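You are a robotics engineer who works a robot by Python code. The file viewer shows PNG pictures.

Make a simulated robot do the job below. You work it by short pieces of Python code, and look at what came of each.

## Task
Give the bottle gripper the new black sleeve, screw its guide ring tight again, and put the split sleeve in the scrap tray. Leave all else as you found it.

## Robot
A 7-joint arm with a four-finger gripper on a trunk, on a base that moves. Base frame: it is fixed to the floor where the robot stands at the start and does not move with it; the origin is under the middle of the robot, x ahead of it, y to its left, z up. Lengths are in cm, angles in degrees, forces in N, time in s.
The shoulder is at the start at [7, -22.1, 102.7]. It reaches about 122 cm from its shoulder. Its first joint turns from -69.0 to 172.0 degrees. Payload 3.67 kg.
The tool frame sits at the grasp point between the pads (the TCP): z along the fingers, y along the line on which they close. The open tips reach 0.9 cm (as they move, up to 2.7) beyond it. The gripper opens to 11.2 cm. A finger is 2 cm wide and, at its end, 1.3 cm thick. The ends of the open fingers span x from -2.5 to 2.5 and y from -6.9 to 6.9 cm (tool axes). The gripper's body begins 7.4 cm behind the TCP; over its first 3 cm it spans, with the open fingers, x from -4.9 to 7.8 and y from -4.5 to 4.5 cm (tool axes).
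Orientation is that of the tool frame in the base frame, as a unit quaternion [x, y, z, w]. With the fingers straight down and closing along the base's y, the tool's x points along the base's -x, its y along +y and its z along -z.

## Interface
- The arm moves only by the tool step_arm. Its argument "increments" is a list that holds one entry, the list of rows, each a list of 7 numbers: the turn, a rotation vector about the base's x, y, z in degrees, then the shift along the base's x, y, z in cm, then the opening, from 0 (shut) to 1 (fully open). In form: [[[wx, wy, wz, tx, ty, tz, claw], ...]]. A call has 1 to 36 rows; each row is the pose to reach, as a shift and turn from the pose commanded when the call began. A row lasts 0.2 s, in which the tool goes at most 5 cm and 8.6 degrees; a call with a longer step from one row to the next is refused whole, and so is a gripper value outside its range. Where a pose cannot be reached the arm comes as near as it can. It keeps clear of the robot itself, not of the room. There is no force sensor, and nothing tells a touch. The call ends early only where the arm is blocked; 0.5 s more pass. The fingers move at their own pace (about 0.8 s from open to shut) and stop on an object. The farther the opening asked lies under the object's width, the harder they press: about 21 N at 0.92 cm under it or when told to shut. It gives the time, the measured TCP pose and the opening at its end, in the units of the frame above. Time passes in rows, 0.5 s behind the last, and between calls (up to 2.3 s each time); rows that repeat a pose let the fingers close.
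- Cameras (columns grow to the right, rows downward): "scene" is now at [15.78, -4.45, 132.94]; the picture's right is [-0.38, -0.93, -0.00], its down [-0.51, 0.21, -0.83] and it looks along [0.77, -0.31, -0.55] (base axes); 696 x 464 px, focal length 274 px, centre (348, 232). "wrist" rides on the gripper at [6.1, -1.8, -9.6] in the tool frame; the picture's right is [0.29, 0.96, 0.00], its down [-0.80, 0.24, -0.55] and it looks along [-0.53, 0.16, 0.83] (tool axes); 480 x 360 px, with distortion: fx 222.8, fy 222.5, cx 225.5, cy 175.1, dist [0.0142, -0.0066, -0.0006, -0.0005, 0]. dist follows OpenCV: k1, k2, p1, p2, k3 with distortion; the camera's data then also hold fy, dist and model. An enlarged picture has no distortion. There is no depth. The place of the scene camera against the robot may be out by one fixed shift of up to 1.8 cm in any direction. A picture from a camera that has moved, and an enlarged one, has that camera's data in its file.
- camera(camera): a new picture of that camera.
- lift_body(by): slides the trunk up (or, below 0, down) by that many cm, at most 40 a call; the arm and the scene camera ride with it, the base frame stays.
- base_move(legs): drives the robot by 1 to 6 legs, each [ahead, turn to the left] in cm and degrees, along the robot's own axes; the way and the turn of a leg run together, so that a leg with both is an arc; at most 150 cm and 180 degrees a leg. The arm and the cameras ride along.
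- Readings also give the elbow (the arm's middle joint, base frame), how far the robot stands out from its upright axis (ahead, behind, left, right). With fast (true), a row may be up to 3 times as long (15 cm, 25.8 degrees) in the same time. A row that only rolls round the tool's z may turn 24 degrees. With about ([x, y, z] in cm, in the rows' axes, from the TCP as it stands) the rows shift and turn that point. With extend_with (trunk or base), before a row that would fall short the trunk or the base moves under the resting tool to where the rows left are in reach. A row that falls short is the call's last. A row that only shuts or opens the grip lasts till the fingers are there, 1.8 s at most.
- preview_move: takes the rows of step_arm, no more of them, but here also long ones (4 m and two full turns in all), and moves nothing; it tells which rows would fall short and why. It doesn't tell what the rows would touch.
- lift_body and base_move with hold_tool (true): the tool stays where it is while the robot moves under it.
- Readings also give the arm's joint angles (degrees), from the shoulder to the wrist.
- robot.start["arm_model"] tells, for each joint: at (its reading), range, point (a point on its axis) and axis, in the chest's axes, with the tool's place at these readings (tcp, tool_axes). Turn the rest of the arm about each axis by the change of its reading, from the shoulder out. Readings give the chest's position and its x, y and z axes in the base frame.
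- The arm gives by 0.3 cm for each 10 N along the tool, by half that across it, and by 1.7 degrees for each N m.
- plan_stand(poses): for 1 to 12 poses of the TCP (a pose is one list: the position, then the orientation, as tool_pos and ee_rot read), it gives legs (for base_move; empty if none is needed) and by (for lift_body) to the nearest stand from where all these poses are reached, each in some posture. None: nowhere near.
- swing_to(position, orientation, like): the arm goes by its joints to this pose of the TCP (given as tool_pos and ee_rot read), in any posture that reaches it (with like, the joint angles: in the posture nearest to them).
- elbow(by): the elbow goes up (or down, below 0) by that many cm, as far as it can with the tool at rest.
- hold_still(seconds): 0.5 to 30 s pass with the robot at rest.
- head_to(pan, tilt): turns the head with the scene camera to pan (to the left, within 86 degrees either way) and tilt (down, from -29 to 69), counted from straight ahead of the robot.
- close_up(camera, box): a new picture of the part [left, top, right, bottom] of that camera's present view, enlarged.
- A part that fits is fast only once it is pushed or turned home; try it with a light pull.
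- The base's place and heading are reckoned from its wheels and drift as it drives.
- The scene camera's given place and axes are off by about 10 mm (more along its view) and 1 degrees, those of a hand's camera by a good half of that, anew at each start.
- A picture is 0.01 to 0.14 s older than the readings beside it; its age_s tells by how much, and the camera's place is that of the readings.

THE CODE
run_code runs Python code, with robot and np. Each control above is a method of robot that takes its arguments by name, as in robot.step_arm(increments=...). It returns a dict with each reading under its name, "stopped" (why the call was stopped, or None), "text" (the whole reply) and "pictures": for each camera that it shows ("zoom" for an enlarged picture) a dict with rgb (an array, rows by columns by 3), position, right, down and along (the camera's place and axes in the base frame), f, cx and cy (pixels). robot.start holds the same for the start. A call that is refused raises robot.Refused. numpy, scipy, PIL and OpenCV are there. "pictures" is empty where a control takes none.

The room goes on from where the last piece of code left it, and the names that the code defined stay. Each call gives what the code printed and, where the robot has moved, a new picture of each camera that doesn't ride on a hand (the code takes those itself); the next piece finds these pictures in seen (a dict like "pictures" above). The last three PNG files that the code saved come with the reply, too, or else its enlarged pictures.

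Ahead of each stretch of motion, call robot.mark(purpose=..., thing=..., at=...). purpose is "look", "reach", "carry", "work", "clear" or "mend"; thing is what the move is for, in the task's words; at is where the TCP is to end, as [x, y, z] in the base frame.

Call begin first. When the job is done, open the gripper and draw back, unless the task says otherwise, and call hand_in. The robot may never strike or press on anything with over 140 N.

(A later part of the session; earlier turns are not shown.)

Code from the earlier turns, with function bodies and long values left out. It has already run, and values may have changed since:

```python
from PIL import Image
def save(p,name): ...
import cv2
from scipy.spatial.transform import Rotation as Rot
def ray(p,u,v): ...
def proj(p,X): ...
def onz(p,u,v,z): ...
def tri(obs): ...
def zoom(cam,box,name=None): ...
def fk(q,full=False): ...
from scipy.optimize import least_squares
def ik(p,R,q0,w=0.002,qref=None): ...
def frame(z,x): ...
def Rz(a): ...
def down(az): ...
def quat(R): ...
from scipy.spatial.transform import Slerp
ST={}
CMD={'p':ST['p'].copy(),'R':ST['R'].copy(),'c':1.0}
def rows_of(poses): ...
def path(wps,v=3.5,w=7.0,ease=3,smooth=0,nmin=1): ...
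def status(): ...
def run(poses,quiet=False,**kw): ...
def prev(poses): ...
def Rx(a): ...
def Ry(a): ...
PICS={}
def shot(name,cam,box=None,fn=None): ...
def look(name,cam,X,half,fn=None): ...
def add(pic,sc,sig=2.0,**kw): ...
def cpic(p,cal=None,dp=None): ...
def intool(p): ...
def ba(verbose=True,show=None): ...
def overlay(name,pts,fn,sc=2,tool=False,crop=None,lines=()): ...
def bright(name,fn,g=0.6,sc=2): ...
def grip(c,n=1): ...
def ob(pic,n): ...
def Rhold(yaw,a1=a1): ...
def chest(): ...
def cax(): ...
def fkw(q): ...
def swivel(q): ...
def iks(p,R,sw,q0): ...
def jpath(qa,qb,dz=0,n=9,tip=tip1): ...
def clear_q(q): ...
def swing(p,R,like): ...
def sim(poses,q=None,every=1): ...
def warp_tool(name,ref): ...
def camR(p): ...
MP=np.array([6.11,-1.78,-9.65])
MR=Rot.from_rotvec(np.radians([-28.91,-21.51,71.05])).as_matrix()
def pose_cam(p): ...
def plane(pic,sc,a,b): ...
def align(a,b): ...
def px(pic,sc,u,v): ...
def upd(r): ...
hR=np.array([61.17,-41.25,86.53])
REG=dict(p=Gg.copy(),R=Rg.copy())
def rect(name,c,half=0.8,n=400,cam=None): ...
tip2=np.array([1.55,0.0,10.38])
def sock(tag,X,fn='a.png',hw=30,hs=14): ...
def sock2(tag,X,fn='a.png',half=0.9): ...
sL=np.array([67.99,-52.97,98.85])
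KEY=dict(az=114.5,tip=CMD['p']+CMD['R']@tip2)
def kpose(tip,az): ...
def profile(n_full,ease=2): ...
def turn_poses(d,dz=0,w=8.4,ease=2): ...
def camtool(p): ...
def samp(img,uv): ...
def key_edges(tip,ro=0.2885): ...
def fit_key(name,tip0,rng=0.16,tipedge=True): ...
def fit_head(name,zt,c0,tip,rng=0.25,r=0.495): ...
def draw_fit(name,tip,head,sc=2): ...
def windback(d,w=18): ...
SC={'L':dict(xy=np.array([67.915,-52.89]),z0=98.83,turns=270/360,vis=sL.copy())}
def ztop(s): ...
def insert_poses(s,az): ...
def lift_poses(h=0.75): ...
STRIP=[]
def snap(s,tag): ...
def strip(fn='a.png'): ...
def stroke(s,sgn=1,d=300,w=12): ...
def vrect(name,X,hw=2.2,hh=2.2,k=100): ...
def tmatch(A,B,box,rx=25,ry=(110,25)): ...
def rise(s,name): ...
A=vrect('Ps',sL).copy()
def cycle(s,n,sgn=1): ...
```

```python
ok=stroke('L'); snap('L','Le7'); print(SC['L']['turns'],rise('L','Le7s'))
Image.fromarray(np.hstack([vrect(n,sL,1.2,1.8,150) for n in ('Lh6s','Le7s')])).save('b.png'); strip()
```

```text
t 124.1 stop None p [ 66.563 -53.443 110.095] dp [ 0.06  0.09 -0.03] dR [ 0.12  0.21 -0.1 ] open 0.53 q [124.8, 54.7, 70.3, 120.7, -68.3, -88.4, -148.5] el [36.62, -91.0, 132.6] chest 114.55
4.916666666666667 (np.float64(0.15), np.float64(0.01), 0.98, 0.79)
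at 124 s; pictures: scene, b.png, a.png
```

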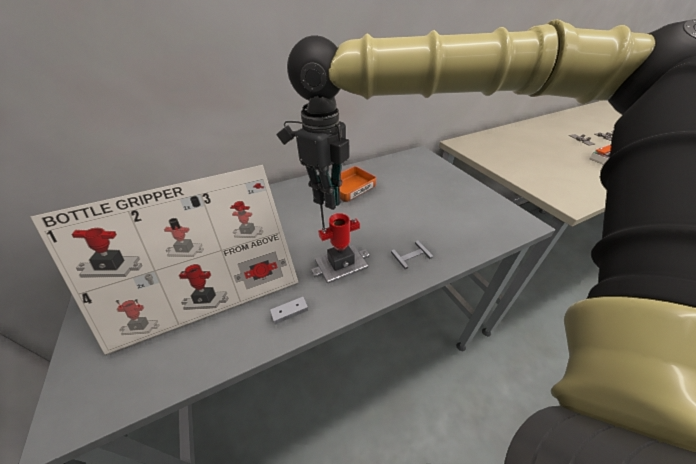

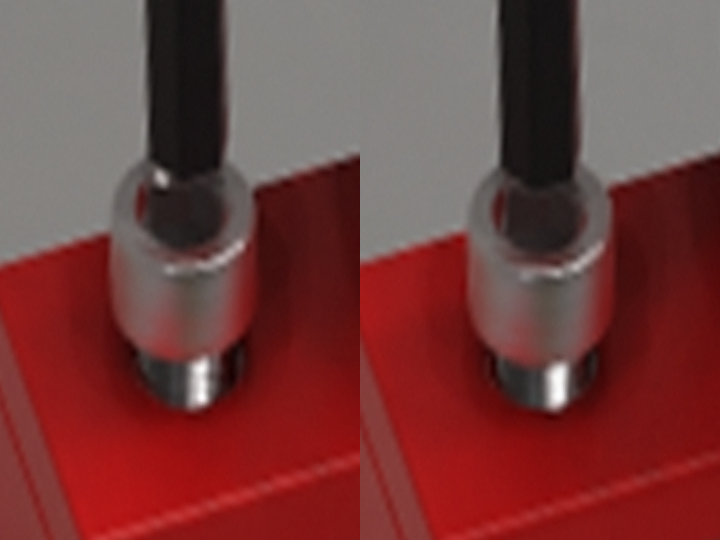

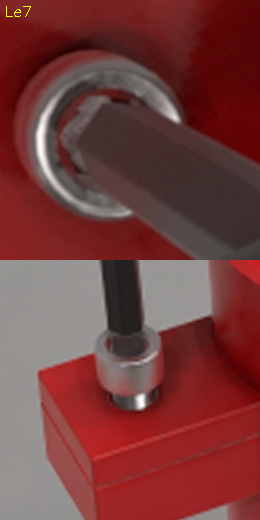

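```python
SC['L']['turns']=3.9
SC['R']=dict(xy=SC['L']['xy']+[-0.92,-7.93],z0=98.83,turns=0.0,vis=sL+[-0.92,-7.93,0])
def transfer(s,az,h=0.55,w=16,top=102.8):
    t0=KEY['tip'].copy(); a0=KEY['az']; t1=np.r_[SC[s]['xy'],ztop(s)+h]; P=[]
    sm=lambda x:(lambda y:y*y*(3-2*y))(np.clip(x,0,1))
    for f in profile(max(abs(az-a0)/w,14),2):
        xy=t0[:2]+(t1[:2]-t0[:2])*sm((f-0.18)/0.64); z=t0[2]+(top-t0[2])*sm(f/0.27)+(t1[2]-top)*sm((f-0.73)/0.27)
        P.append(kpose(np.r_[xy,z],a0+(az-a0)*f))
    KEY.update(tip=t1,az=az); return P
robot.mark(purpose='carry',thing='hex key to the right screw of the guide ring',at=list(map(float,kpose(np.r_[SC['R']['xy'],99.4],54.5)[0])))
P=transfer('R',54.5); prev(P); print(np.array([p+R@tip2 for p,R,c in P]).round(1).tolist()); q=sim(P,every=8)
assert abs(q[6])<168
run(P,fast=True); sock2('T',SC['R']['vis'])
```

```text
would fall short: row 13, 14, 15, 16, 17, 18, 19, 20, 21, 22, 23 (row 13: joint 6, 7 at its end (1 is at the shoulder); short by 0.6 cm and 146.0 degrees; another posture of the arm reaches the last pose; with extend_with the robot looks for a place from which the rows are in reach)
[[67.9, -52.9, 99.8], [67.9, -52.9, 100.0], [67.9, -52.9, 100.6], [67.9, -52.9, 101.4], [67.9, -52.9, 102.2], [67.9, -53.1, 102.7], [67.8, -53.5, 102.8], [67.8, -54.0, 102.8], [67.7, -54.7, 102.8], [67.6, -55.5, 102.8], [67.5, -56.4, 102.8], [67.4, -57.3, 102.8], [67.3, -58.2, 102.8], [67.2, -59.0, 102.8], [67.1, -59.7, 102.8], [67.1, -60.2, 102.8], [67.0, -60.6, 102.7], [67.0, -60.8, 102.1], [67.0, -60.8, 101.2], [67.0, -60.8, 100.4], [67.0, -60.8, 99.7], [67.0, -60.8, 99.4], [67.0, -60.8, 99.4]]
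1 [ 66. -53. 110.] [ 125.   55.   70.  121.  -68.  -88. -143.] 0.0 [ 37. -91. 133.] 78
9 [ 68. -53. 113.] [138.  49.  56. 117. -61. -82. -28.] 0.0 [ 35. -88. 140.] 68
17 [ 68. -62. 113.] [154.  47.  33. 115. -55. -74.  83.] 0.0 [ 29. -87. 146.] 57
23 [ 66. -62. 110.] [162.  36.  16. 119. -46. -60. 153.] 0.0 [ 27. -80. 154.] 41
t 129.0 stop None p [ 66.075 -62.113 109.745] dp [-0.02 -0.03 -0.02] dR [-0.05  0.11  0.  ] open 0.53 q [160.1, 39.7, 19.5, 119.4, -50.0, -62.7, 156.5] el [27.16, -81.71, 151.89] chest 114.7
at 129 s; pictures: scene, a.png
```

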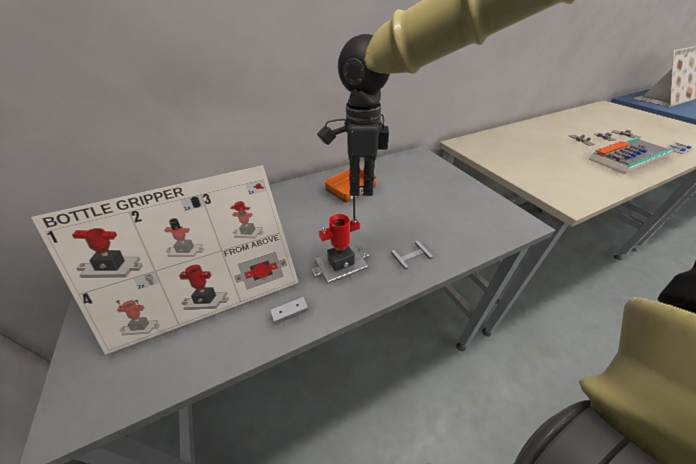

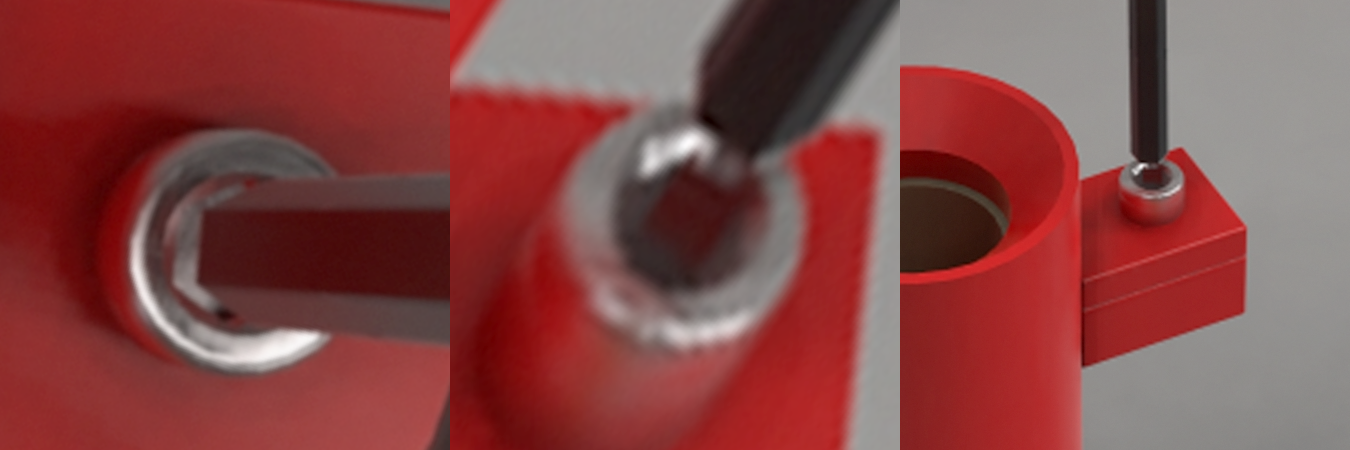

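```python
SC['R']['xy']=SC['R']['xy']+[-0.007,-0.069]; SC['R']['z0']=98.84
robot.mark(purpose='work',thing='right screw: set the hex key in and unscrew it, stroke by stroke',at=list(map(float,kpose(np.r_[SC['R']['xy'],98.5],54.5)[0])))
run(insert_poses('R',54.5)); snap('R','Ri1'); strip()
SC['R'].update(ref='Ri1s',ebox=(250,300,400,400),hbox=(165,245,275,295))
A=vrect('Ri1s',SC['R']['vis']).copy()
for b in (SC['R']['ebox'],SC['R']['hbox']): cv2.rectangle(A,b[:2],b[2:],(0,255,0),1)
Image.fromarray(A).save('b.png')
```

```text
t 130.2 stop None p [ 66.058 -62.2   108.914] dp [-0.03 -0.05  0.02] dR [0.23 0.01 0.14] open 0.53 q [159.7, 39.7, 19.1, 119.7, -50.4, -61.8, 156.3] el [27.31, -82.33, 151.56] chest 114.7
at 130 s; pictures: scene, a.png, b.png
```

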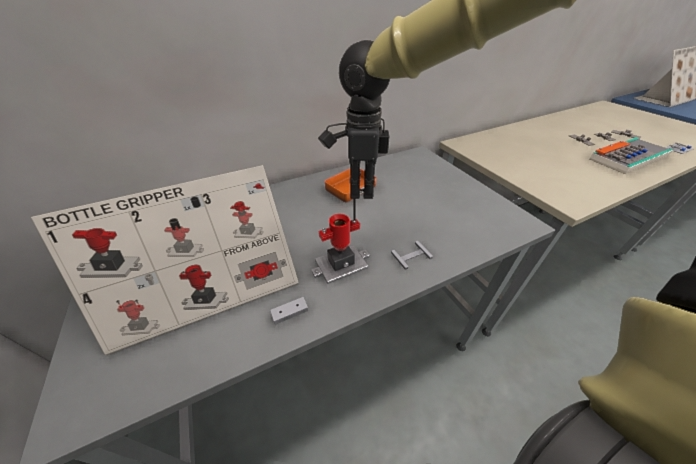

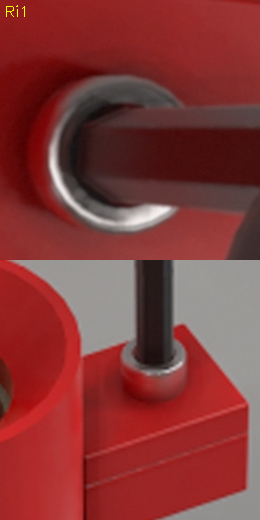

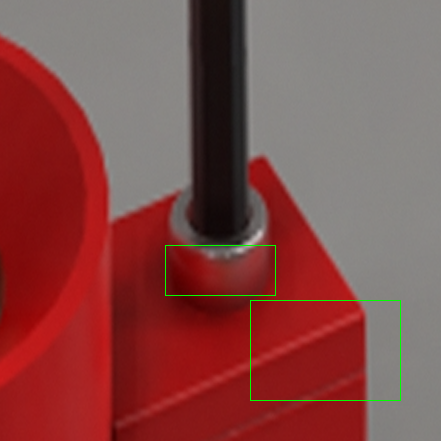

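```python
run(turn_poses(48,0.013,w=5)); SC['R']['turns']+=48/360
assert ST['r']['opening']<0.6
SC['R']['hbox']=(165,228,275,278)
stroke('R',1,282); windback(-300); snap('R','Rh2'); print(KEY,SC['R']['turns'],rise('R','Rh2s')); strip(); sock2('U',SC['R']['vis']+[0,0,0.09],'b.png')
```

```text
t 132.9 stop None p [ 67.239 -62.389 108.933] dp [-0.08  0.01  0.03] dR [ 0.02  0.1  -0.14] open 0.53 q [154.3, 46.3, 27.7, 118.1, -56.7, -68.7, 113.4] el [28.53, -86.56, 146.98] chest 114.67
t 139.3 stop None p [ 65.574 -61.439 109.814] dp [-0.    0.09  0.08] dR [ 0.04 -0.02 -0.07] open 0.53 q [131.3, 61.7, 62.2, 120.3, -69.3, -89.0, -157.0] el [30.74, -94.49, 131.51] chest 114.55
{'az': 84.5, 'tip': array([ 66.988, -60.889,  99.351])} 0.9166666666666666 (np.float64(0.09), np.float64(0.0), 1.0, 0.96)
at 144 s; pictures: scene, a.png, b.png
```

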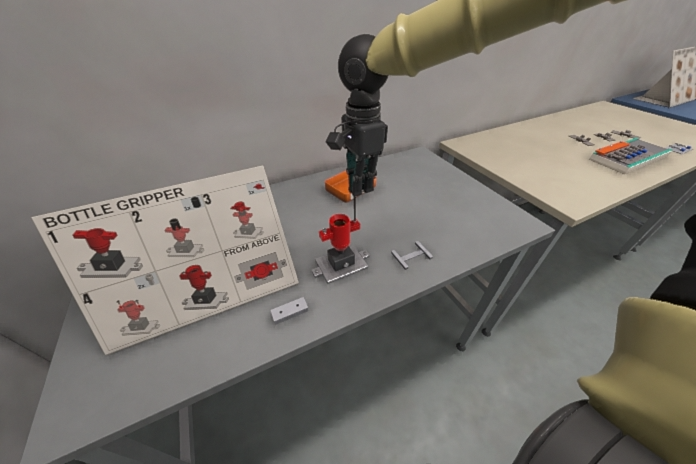

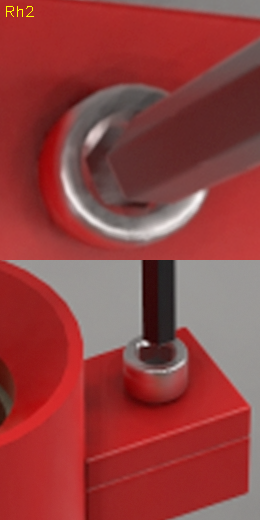

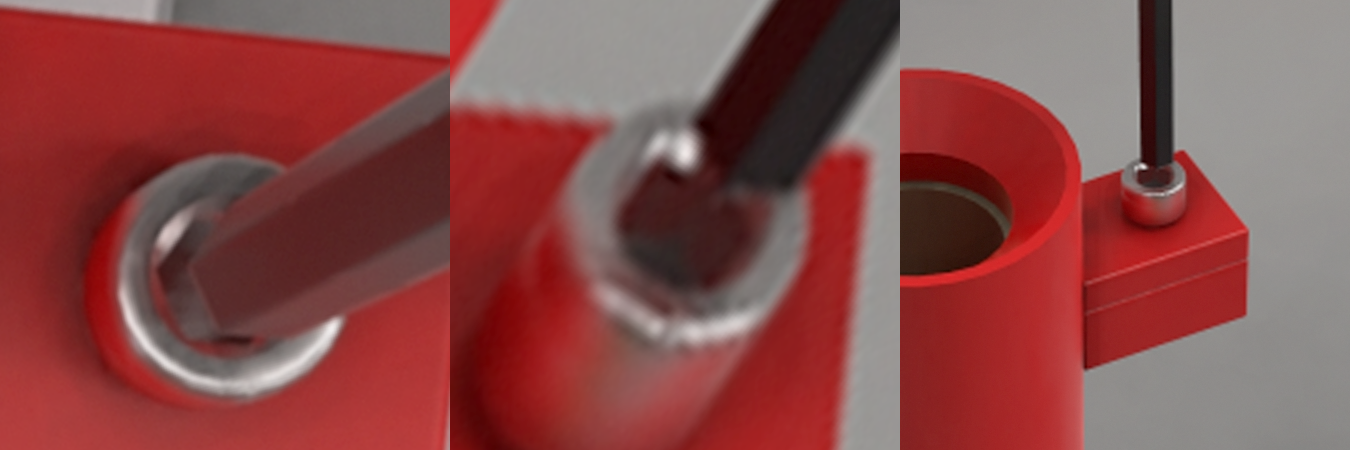

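```python
SC['R']['xy']=SC['R']['xy']+[0.02,0.01]
run(insert_poses('R',84.5),quiet=True); snap('R','Ri2')
for n in (3,4,5):
    if not cycle('R',n): print('halt'); break
strip()
```

```text
t 151.8 stop None p [ 65.633 -61.422 109.898] dp [0.04 0.1  0.08] dR [-0.13  0.01 -0.09] open 0.53 q [131.1, 61.6, 62.5, 120.2, -69.4, -89.2, -157.0] el [30.27, -94.44, 131.37] chest 114.6
turns 1.75 rise (np.float64(0.17), np.float64(0.01), 0.99, 0.96)
t 164.2 stop None p [ 65.586 -61.539 109.947] dp [-0.01 -0.02  0.05] dR [ 0.29  0.17 -0.2 ] open 0.53 q [130.7, 61.8, 62.7, 120.2, -69.4, -89.1, -157.0] el [30.59, -94.62, 131.6] chest 114.98
turns 2.58 rise (np.float64(0.26), np.float64(0.01), 1.0, 0.95)
t 176.4 stop None p [ 65.495 -61.421 109.958] dp [-0.1   0.1  -0.02] dR [ 0.21 -0.03 -0.12] open 0.53 q [130.8, 61.8, 62.8, 120.3, -69.5, -89.2, -156.8] el [30.53, -94.29, 131.53] chest 114.65
turns 3.42 rise (np.float64(0.34), np.float64(0.0), 1.0, 0.93)
at 182 s; pictures: scene, a.png, b.png
```

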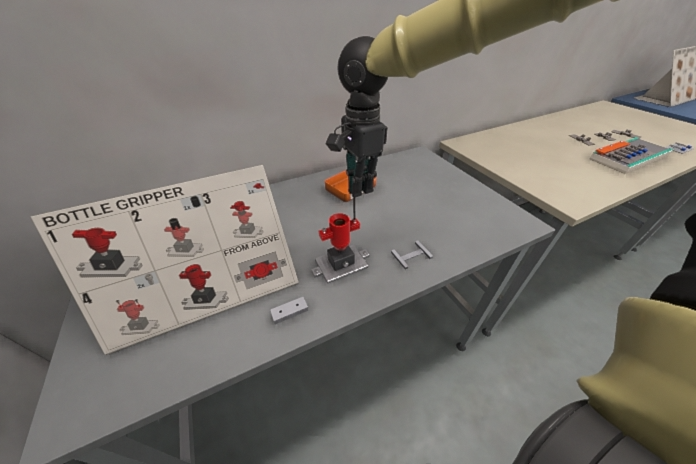

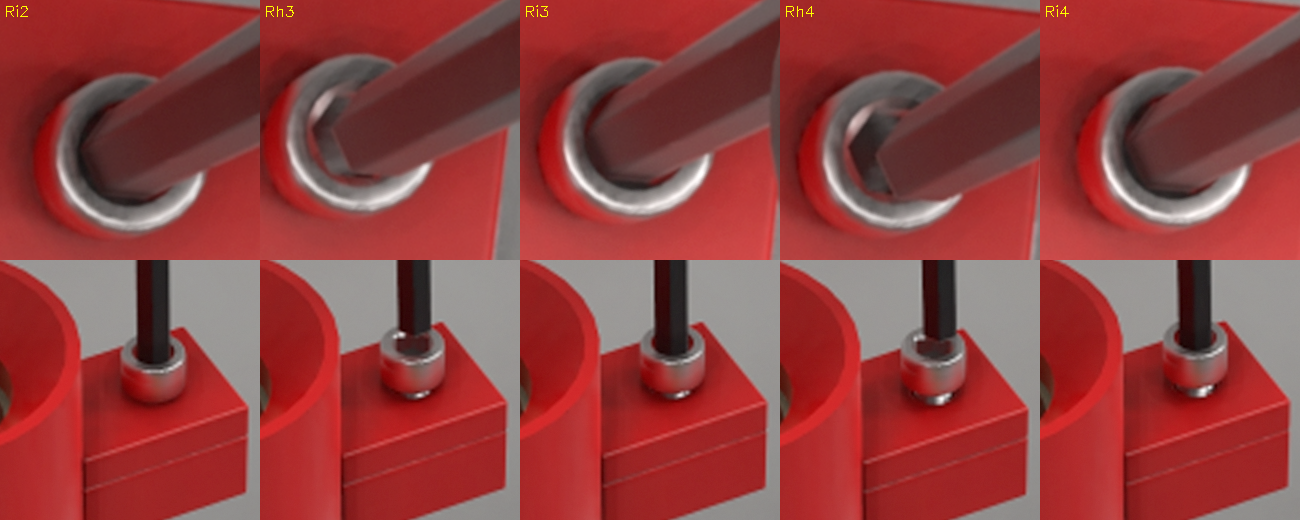

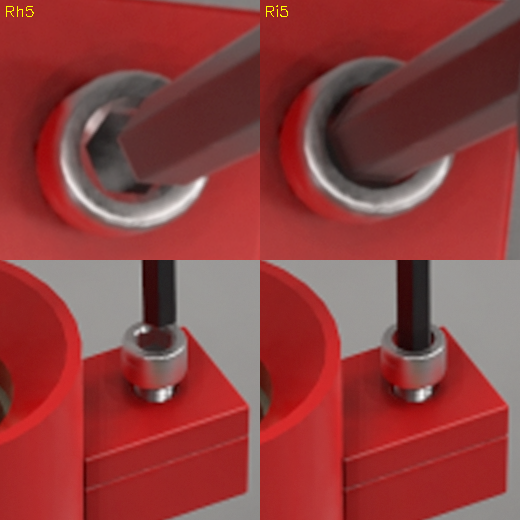

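```python
ok=stroke('R'); snap('R','Re6'); print(SC['R']['turns'],rise('R','Re6s'))
look('Vg','scene',[67.5,-56.9,99],28); bright('Vg','b.png',g=0.8,sc=1.8)
Image.fromarray(np.hstack([vrect(n,SC['R']['vis'],1.2,1.8,150) for n in ('Ri1s','Rh5s','Re6s')]+[vrect('Vg',sL,1.2,1.8,150)])).save('c.png'); STRIP.clear()
shot('Vw','wrist',[150,40,330,175],'a.png');
```

```text
t 189.2 stop None p [ 65.557 -61.408 109.992] dp [-0.04  0.11 -0.07] dR [-0.06  0.29 -0.23] open 0.53 q [131.6, 61.5, 61.9, 120.1, -69.0, -89.1, -157.0] el [30.87, -94.37, 131.75] chest 114.79
4.25 (np.float64(0.39), np.float64(0.02), 1.0, 0.91)
at 189 s; pictures: scene, b.png, c.png, a.png
```

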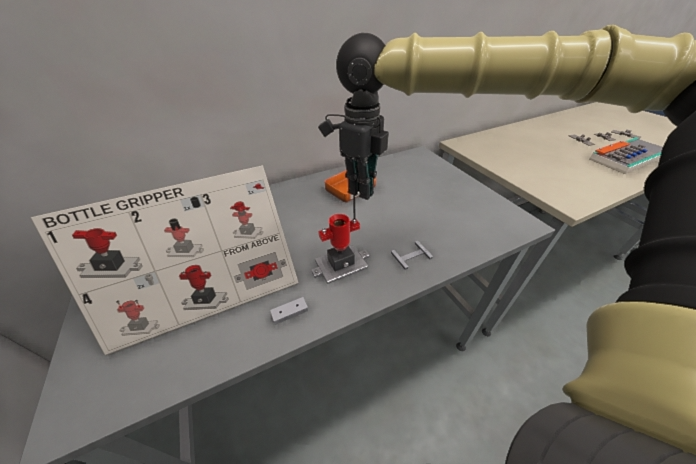

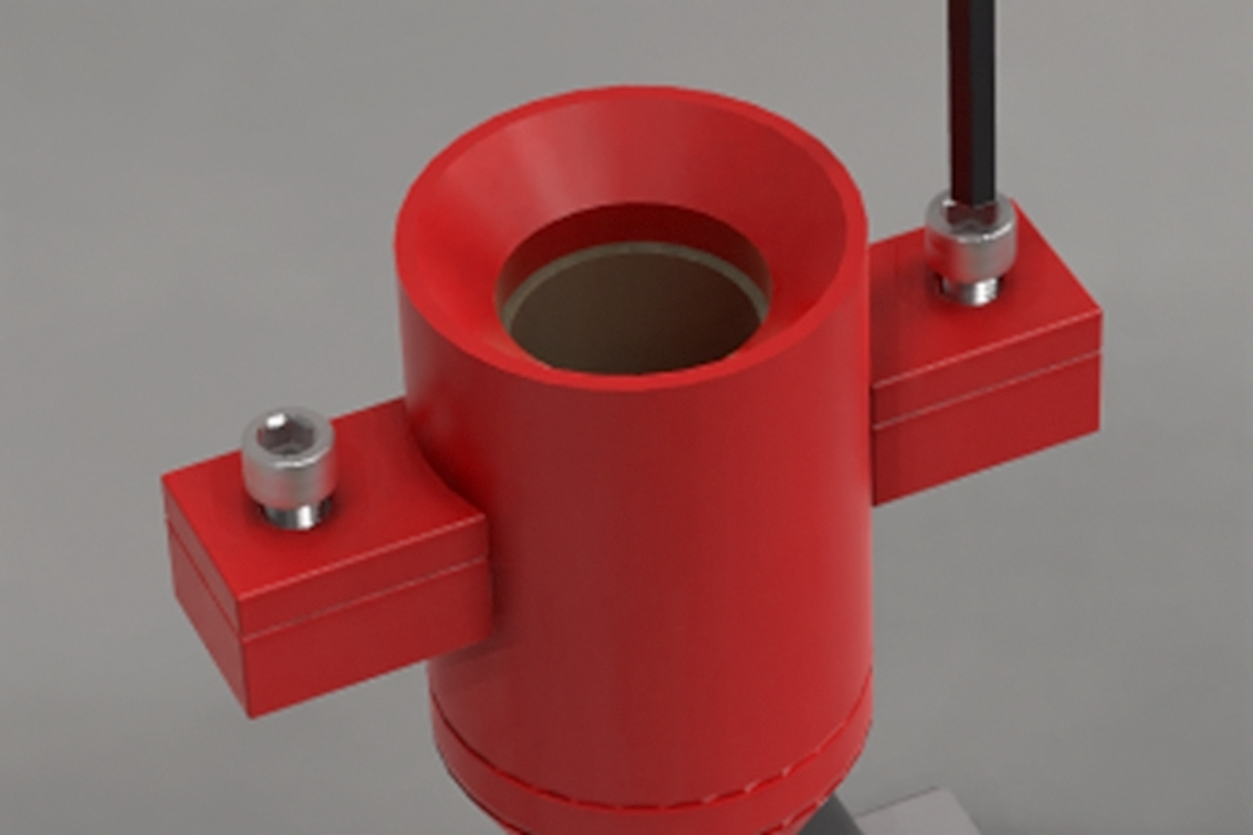

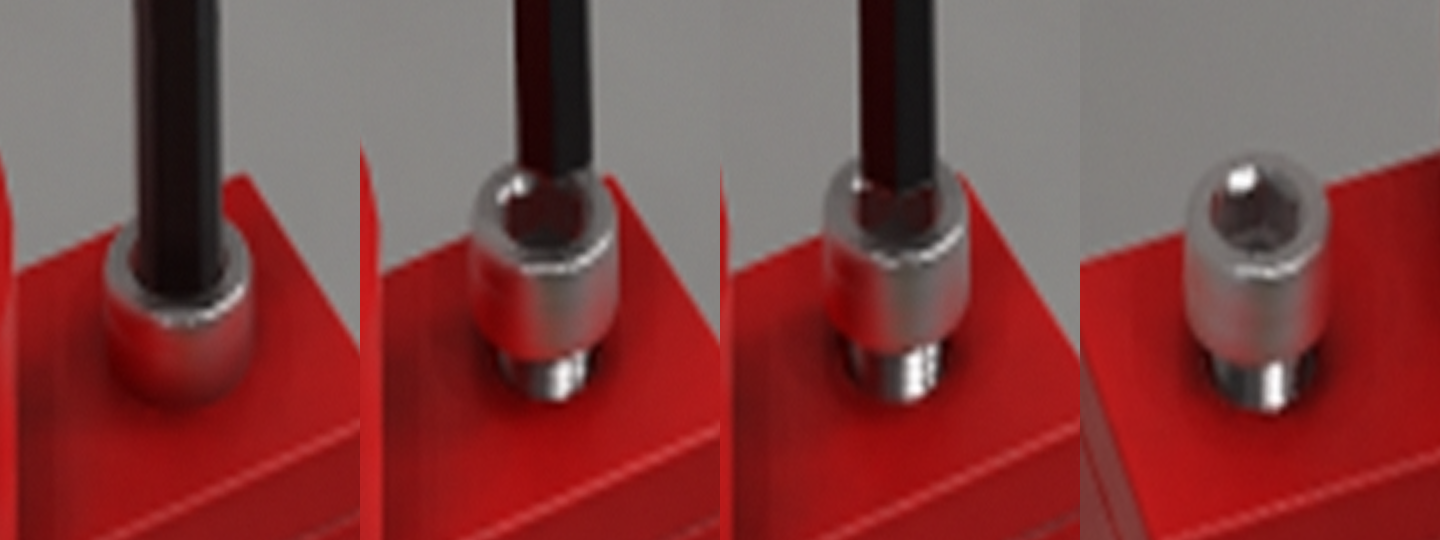

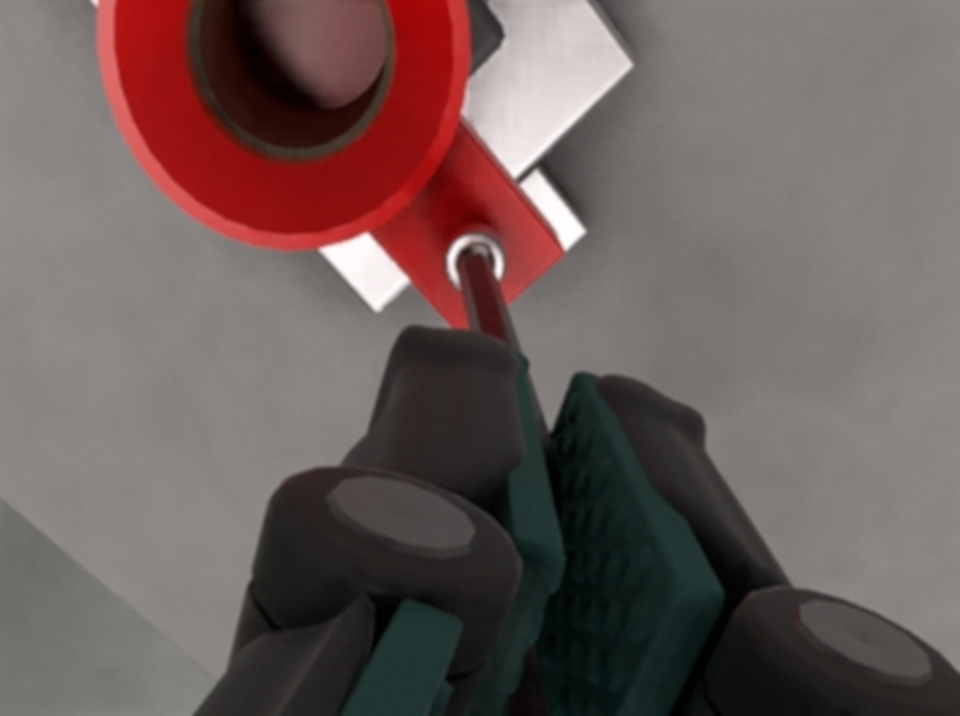

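```python
SC['R']['turns']=3.9
tipR=REG['p']+REG['R']@tip2; axR=REG['R'][:,2]; print('tip when regripped',tipR,'axis at mid hole',tipR+axR*(85.8-tipR[2])/axR[2],'at top',tipR+axR*(86.53-tipR[2])/axR[2])
HXY=(tipR+axR*(85.75-tipR[2])/axR[2])[:2]
def tip_path(wps,az1,v=3.0,w=14,smooth=1.5,fa=(0.1,0.85)):
    """flowing path of the key's tip through wps while the azimuth goes to az1"""
    W=np.array([KEY['tip']]+[np.array(x,float) for x in wps]); L=np.r_[0,np.cumsum(np.linalg.norm(np.diff(W,axis=0),axis=1))]; T=L[-1]; a0=KEY['az']; P=[]
    sm=lambda x:(lambda y:y*y*(3-2*y))(np.clip(x,0,1))
    for f in profile(max(T/v,1.5*abs(az1-a0)/w/(fa[1]-fa[0])),3):
        si=f*T; h=min(smooth,si,T-si); ss=si+np.linspace(-h,h,9)
        P.append(kpose([np.interp(ss,L,W[:,k]).mean() for k in range(3)],a0+(az1-a0)*sm((f-fa[0])/(fa[1]-fa[0]))))
    KEY.update(tip=W[-1].copy(),az=az1); return P
t0=KEY['tip']
P=tip_path([np.r_[t0[:2],102.5],[62.5,-57.5,103],[60.5,-47,98],np.r_[HXY,91],np.r_[HXY,87.0]],195.7,w=18)
print(len(P)); sim(P,every=5)
robot.mark(purpose='carry',thing='hex key, parked in the holder block',at=list(map(float,P[-1][0]-[0,0,1.7])))
run(P,fast=True); sock2('W',np.r_[HXY,86.53])
```

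```text
tip when regripped [ 61.191 -41.138  84.752] axis at mid hole [ 61.278 -41.125  85.8  ] at top [ 61.338 -41.116  86.53 ]
24
1 [ 66. -62. 110.] [ 132.   62.   62.  120.  -69.  -89. -157.] 0.0 [ 30. -94. 132.] 80
6 [ 62. -59. 113.] [ 136.   61.   63.  124.  -65.  -90. -141.] 0.0 [ 29. -94. 134.] 79
11 [ 61. -50. 111.] [141.  51.  55. 128. -62. -78. -60.] 0.0 [ 33. -89. 141.] 67
16 [ 62. -44. 106.] [146.  36.  43. 128. -57. -62.  21.] 0.0 [ 37. -80. 149.] 50
21 [ 63. -41. 100.] [143.  27.  39. 129. -59. -51.  46.] 0.0 [ 42. -73. 151.] 42
24 [ 63. -41.  97.] [141.  26.  37. 129. -61. -48.  48.] 0.0 [ 43. -72. 150.] 41
t 194.3 stop None p [ 62.852 -40.733  97.442] dp [ 0.09 -0.03  0.06] dR [0.08 0.05 0.19] open 0.53 q [139.7, 27.9, 39.4, 129.0, -62.8, -50.5, 49.0] el [43.58, -74.01, 148.59] chest 114.78
at 194 s; pictures: scene, a.png
```

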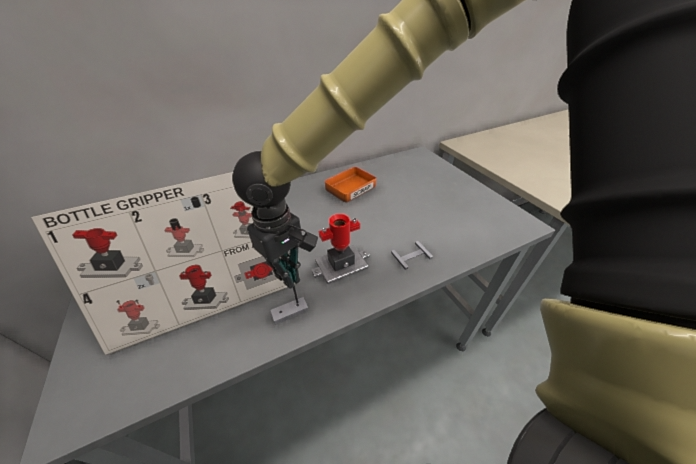

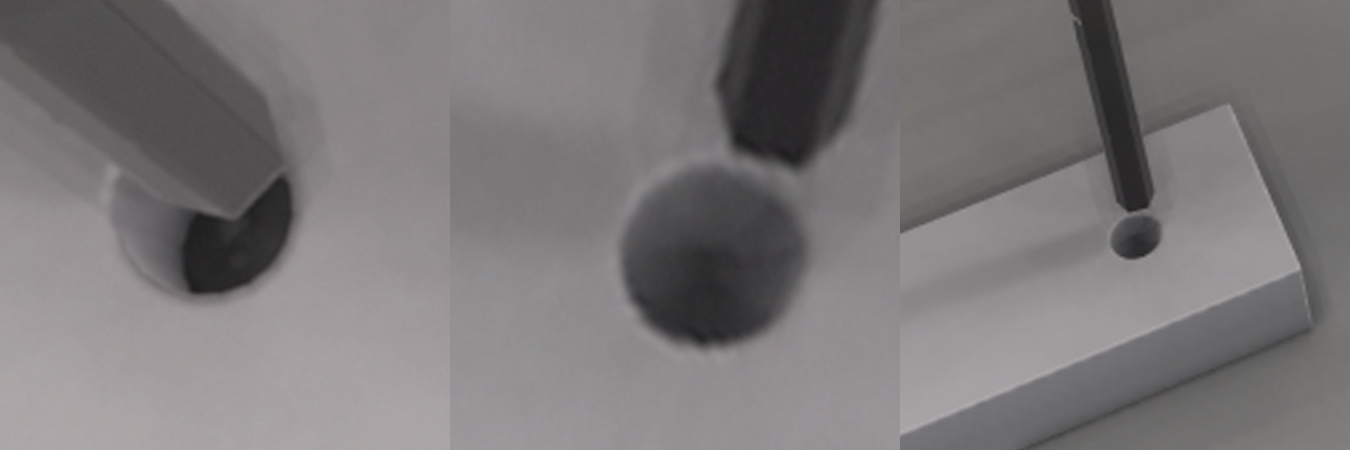

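```python
def solve(tag,X,wh,wk,sh,sk,half=0.9,n=450):
    """rectified px of hole and key tip in wrist and scene panels -> tip minus hole"""
    k=2*half/n; A=[];b=[]
    for cam,h,t in (('w',wh,wk),('s',sh,sk)):
        d=np.array(X)-cpic(PICS[tag+cam])['position']; g=d[:2]/-d[2]; w=1 if cam=='w' else 0.6
        A+=[w*np.array([1,0,g[0]]),w*np.array([0,1,g[1]])]; b+=[-w*(t[1]-h[1])*k,-w*(t[0]-h[0])*k]
    x,res=np.linalg.lstsq(np.array(A),np.array(b),rcond=None)[:2]; print('tip-hole',x,'res',np.sqrt(res)); return x
e=solve('W',np.r_[HXY,86.53],(201,206),(215,149),(713,253),(780,101))
HOLE=KEY['tip']-e; print(HOLE)
run([kpose(HOLE+[0,0,z],KEY['az']) for z in (0.62,0.4,0.15,-0.15,-0.5,-0.85,-1.15,-1.35)]); KEY['tip']=HOLE+[0,0,-1.35]
sock2('X',np.r_[HXY,86.53])
```

```text
tip-hole [ 0.128 -0.172  0.708] res [0.014]
[ 61.146 -40.954  86.292]
t 196.2 stop None p [ 62.662 -40.468  95.382] dp [0.02 0.07 0.06] dR [0.12 0.03 0.11] open 0.53 q [138.4, 26.5, 38.1, 129.3, -64.7, -48.0, 50.6] el [45.09, -72.66, 148.24] chest 114.78
at 196 s; pictures: scene, a.png
```

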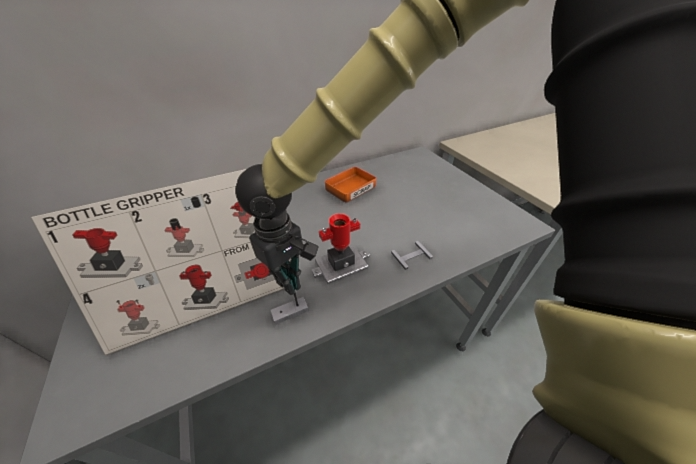

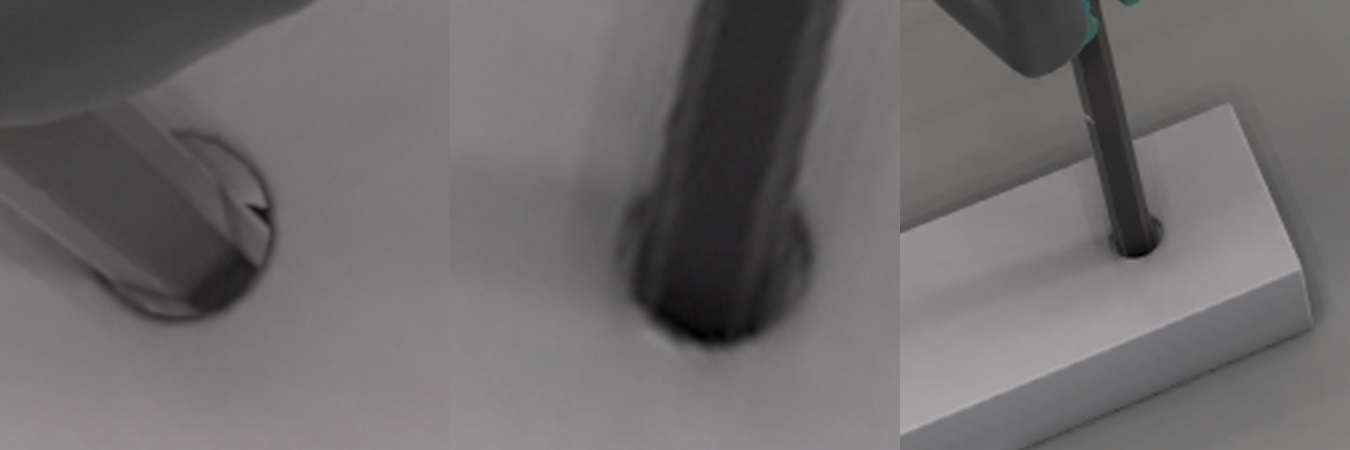

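```python
GC=np.array([67.49,-56.92]); GAZ=-6.6
c=cpic(PICS['Vg']); 
for z in (100.8,101.1,101.4):
    pts=[onz(*px('Vg',1.8,u,v),z)[:2] for u,v in ((395,243),(867,232),(635,85),(630,390))]; print(z,np.mean(pts,0),np.linalg.norm(pts[0]-pts[1]),np.linalg.norm(pts[2]-pts[3]))
PARK=dict(p=CMD['p'].copy(),R=CMD['R'].copy())
robot.mark(purpose='clear',thing='hex key parked in the holder block',at=list(map(float,CMD['p']+[0,0,5])))
run([(CMD['p'].copy(),CMD['R'].copy(),c) for c in (0.08,0.14,0.2,0.2)],quiet=True)
Rr=down(270+GAZ)
robot.mark(purpose='reach',thing='guide ring',at=[GC[0],GC[1],101.2])
P=path([(CMD['p']+[0,0,5.5],None,0.22),([64.5,-47,107.5],Slerp([0,1],Rot.from_matrix([CMD['R'],Rr]))(0.45).as_matrix(),0.45),(np.r_[GC,107.0],Rr,0.62)],smooth=1.3); prev(P); run(P)
look('Yw','wrist',np.r_[GC,99.5],75); bright('Yw','a.png',g=0.8); look('Ys','scene',np.r_[GC,101],36); bright('Ys','b.png',g=0.8,sc=1.5); look('Yk','scene',hR+[1,0,4],36); bright('Yk','c.png',g=0.8,sc=1)
```

```text
100.8 [ 67.185 -56.701] 4.893111069927996 4.932083830997706
101.1 [ 66.874 -56.522] 4.857095294563382 4.895781196375674
101.4 [ 66.562 -56.342] 4.821079519198771 4.8594785617536385
every row is in reach
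t 200.7 stop None p [ 67.474 -56.948 106.953] dp [-0.02 -0.03 -0.05] dR [0.19 0.07 0.12] open 6.88 q [140.1, 51.2, 46.4, 120.2, -64.7, -75.4, -35.8] el [33.31, -89.57, 139.33] chest 114.63
at 201 s; pictures: scene, a.png, b.png, c.png
```

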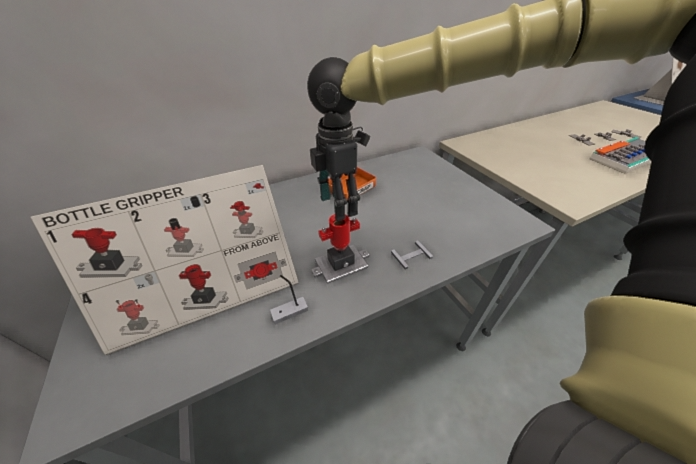

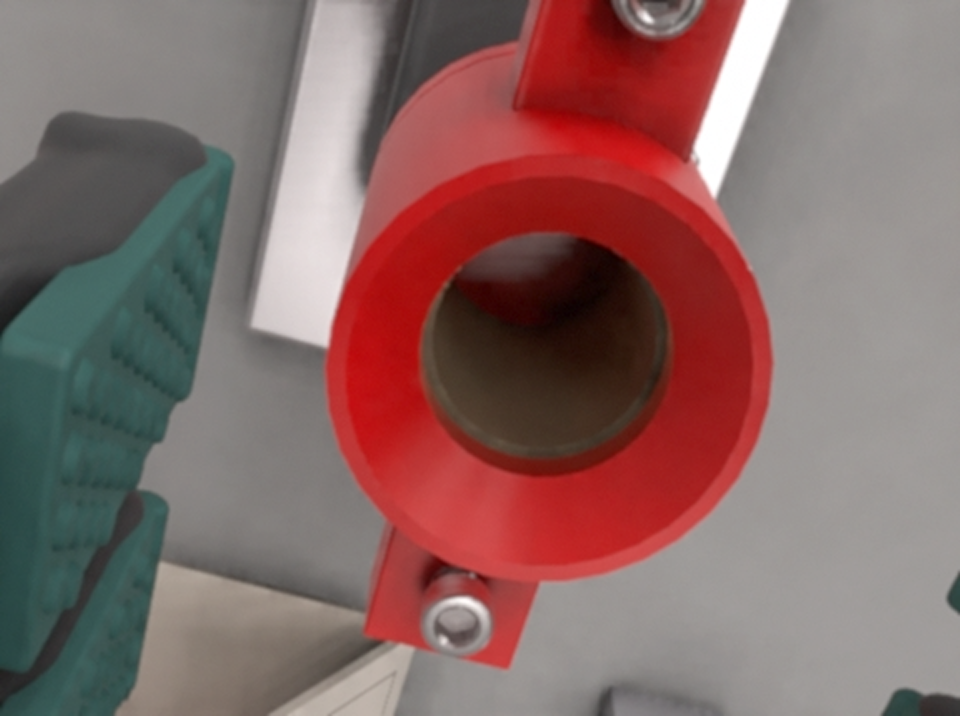

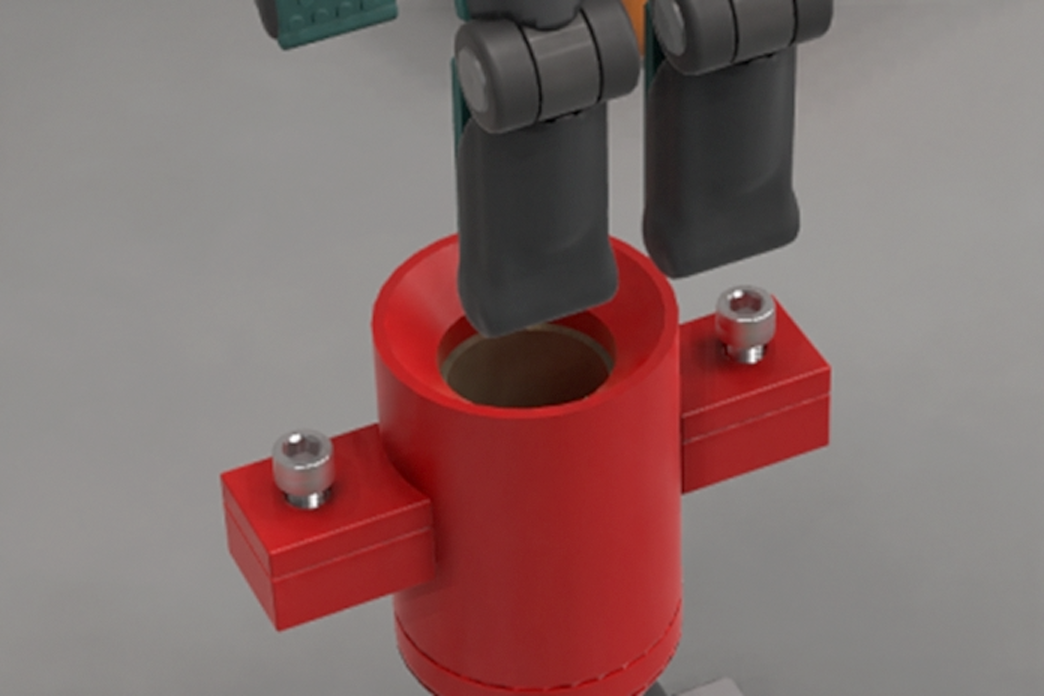

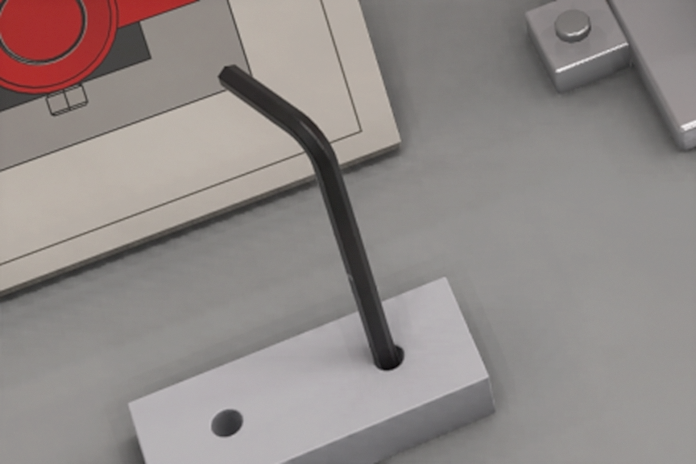

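```python
def fit_circle(views,c0,r0):
    """views: list of (camera, [(u,v)...]); horizontal circle"""
    def f(x):
        res=[]
        for c,uv in views:
            for u,v in uv: res.append(np.linalg.norm(onz(c,u,v,x[2])[:2]-x[:2])-x[3])
        return res
    s=least_squares(f,np.r_[c0,r0]); return s.x,np.round(s.fun,3)
def uvs(sc,*pts): return [((u+.5)/sc-.5,(v+.5)/sc-.5) for u,v in pts]
def cmdcam(name):
    p=dict(PICS[name]); R=p['cR']; Rc=R@MR; p.update(position=p['cp']+R@MP,right=Rc[:,0],down=Rc[:,1],along=Rc[:,2]); return cpic(p)
W=uvs(2,(326,375),(773,360),(565,153),(545,581),(400,213),(700,520),(385,518),(728,232)); Sv=uvs(1.8,(395,243),(867,232),(635,85),(630,390))
for c in (cpic(PICS['Yw']),cmdcam('Yw')): print(fit_circle([(c,W),(cpic(PICS['Vg']),Sv)],np.r_[GC,100.5],2.5))
for c in (cpic(PICS['Yw']),cmdcam('Yw')): print('left screw',onz(c,457/2,624/2,99.22),'right',onz(c,659/2,-8/2,99.22),'ear corners',onz(c,364/2,634/2,98.23),onz(c,511/2,668/2,98.23))
print('sleeve hole',fit_circle([(cmdcam('Yw'),uvs(2,(422,345),(673,350),(555,231),(545,474))),(cpic(PICS['Vg']),uvs(1.8,(497,295),(773,290),(635,202)))],np.r_[GC,99.5],1.5))
```

```text
(array([ 67.46 , -56.835, 100.582,   2.497]), array([ 0.017,  0.007,  0.011,  0.017,  0.003, -0.002,  0.037,  0.017,
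       -0.051, -0.021, -0.025, -0.01 ]))
(array([ 67.483, -56.883, 100.541,   2.503]), array([ 0.009,  0.021,  0.021,  0.008,  0.004,  0.001,  0.025,  0.034,
       -0.024, -0.056, -0.024, -0.018]))
left screw [ 67.843 -52.757  99.22 ] right [ 67.034 -60.792  99.22 ] ear corners [ 69.058 -51.768  98.23 ] [ 66.85  -51.568  98.23 ]
left screw [ 67.873 -52.838  99.22 ] right [ 67.044 -60.872  99.22 ] ear corners [ 69.092 -51.855  98.23 ] [ 66.885 -51.652  98.23 ]
sleeve hole (array([ 67.483, -56.903,  99.735,   1.471]), array([-0.002,  0.019,  0.018, -0.001, -0.003, -0.032,  0.002]))
at 201 s; pictures: none, as the robot has not moved
```

```python
GC=np.array([67.48,-56.88]); Rr=down(264.1); RG=np.r_[GC,100.9]
run(path([(RG,Rr,0.54)],v=2.0),quiet=True)
run([(RG,Rr,0.48),(RG,Rr,0.43),(RG,Rr,0.3)])
look('Zw0','wrist',np.r_[GC,99.5],110); look('Zs0','scene',np.r_[GC,99],36)
robot.mark(purpose='carry',thing='guide ring with its two screws, off to the table',at=[71,-74,88.3])
run(path([(RG+[0,0,1.1],Rr,0.3)],v=0.3,ease=1))
look('Zw1','wrist',np.r_[GC,100.6],110); bright('Zw1','a.png',g=0.8); look('Zs1','scene',np.r_[GC,99],30); bright('Zs1','b.png',g=0.8,sc=1.5)
```

```text
t 203.7 stop None p [ 67.494 -56.919 100.97 ] dp [ 0.01 -0.04  0.07] dR [-0.08 -0.11 -0.21] open 4.71 q [136.3, 50.8, 43.8, 121.9, -69.7, -70.3, -34.1] el [35.21, -89.28, 138.19] chest 114.66
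t 205.1 stop None p [ 67.534 -56.657 102.039] dp [0.05 0.22 0.04] dR [ 0.04 -0.12 -0.24] open 4.71 q [137.2, 50.7, 44.0, 121.7, -68.7, -71.0, -34.5] el [35.03, -89.35, 138.66] chest 114.66
at 205 s; pictures: scene, a.png, b.png
```

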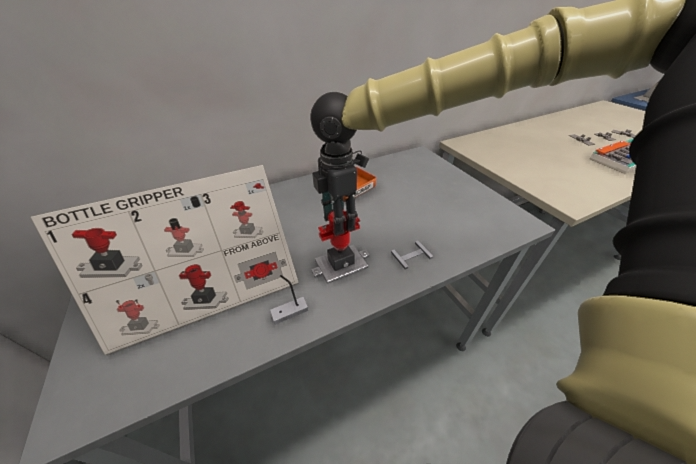

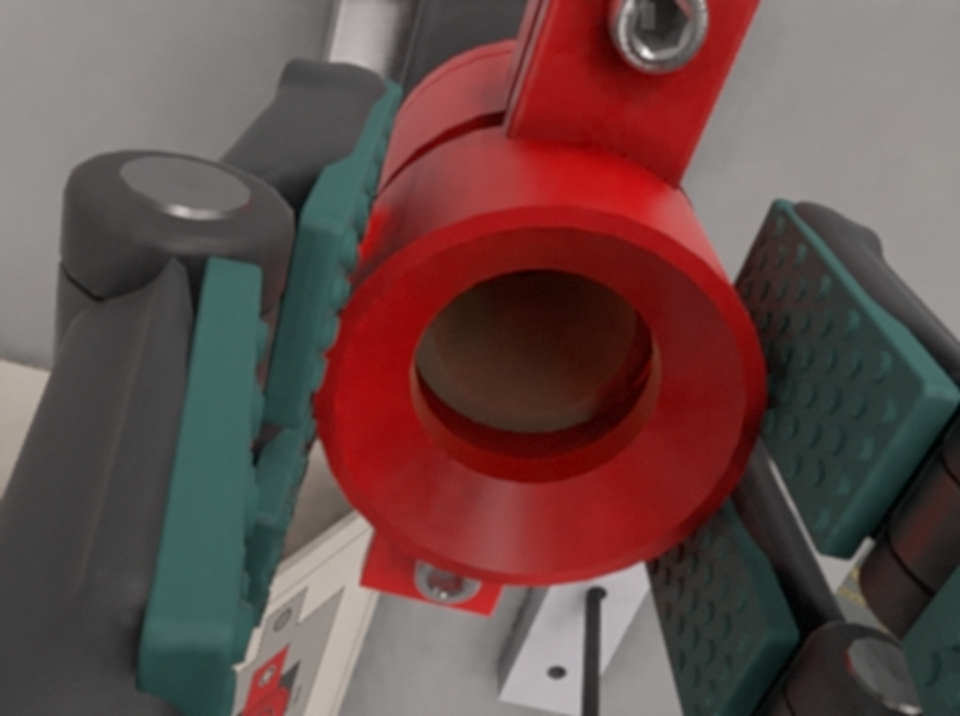

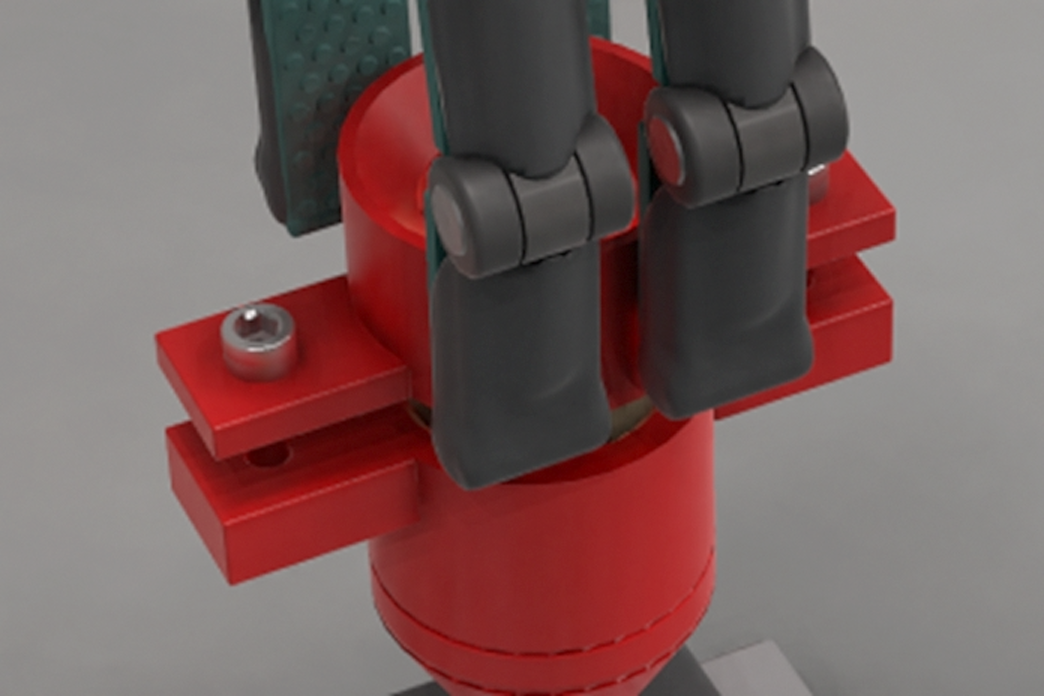

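```python
SPOT=np.array([71.5,-74.0])
P=path([(RG+[0,0,4.5],Rr,0.3),([69.5,-67,105],Rr,0.3),(np.r_[SPOT,98],Rr,0.3),(np.r_[SPOT,88.5],Rr,0.3)],v=2.5,smooth=1.2); prev(P); run(P)
look('a1s','scene',np.r_[SPOT,86.5],30); bright('a1s','a.png',g=0.8,sc=1.5); look('a1g','scene',np.r_[GC,98],28); bright('a1g','b.png',g=0.7,sc=1.5); look('a1w','wrist',np.r_[SPOT,87.6],130); bright('a1w','c.png',g=0.8)
```

```text
every row is in reach
t 209.0 stop None p [ 71.496 -74.035  88.41 ] dp [-0.   -0.04 -0.09] dR [-0.04  0.   -0.2 ] open 4.71 q [127.4, 60.9, 37.1, 110.1, -79.4, -66.6, -51.4] el [32.09, -94.75, 129.11] chest 114.83
at 209 s; pictures: scene, a.png, b.png, c.png
```

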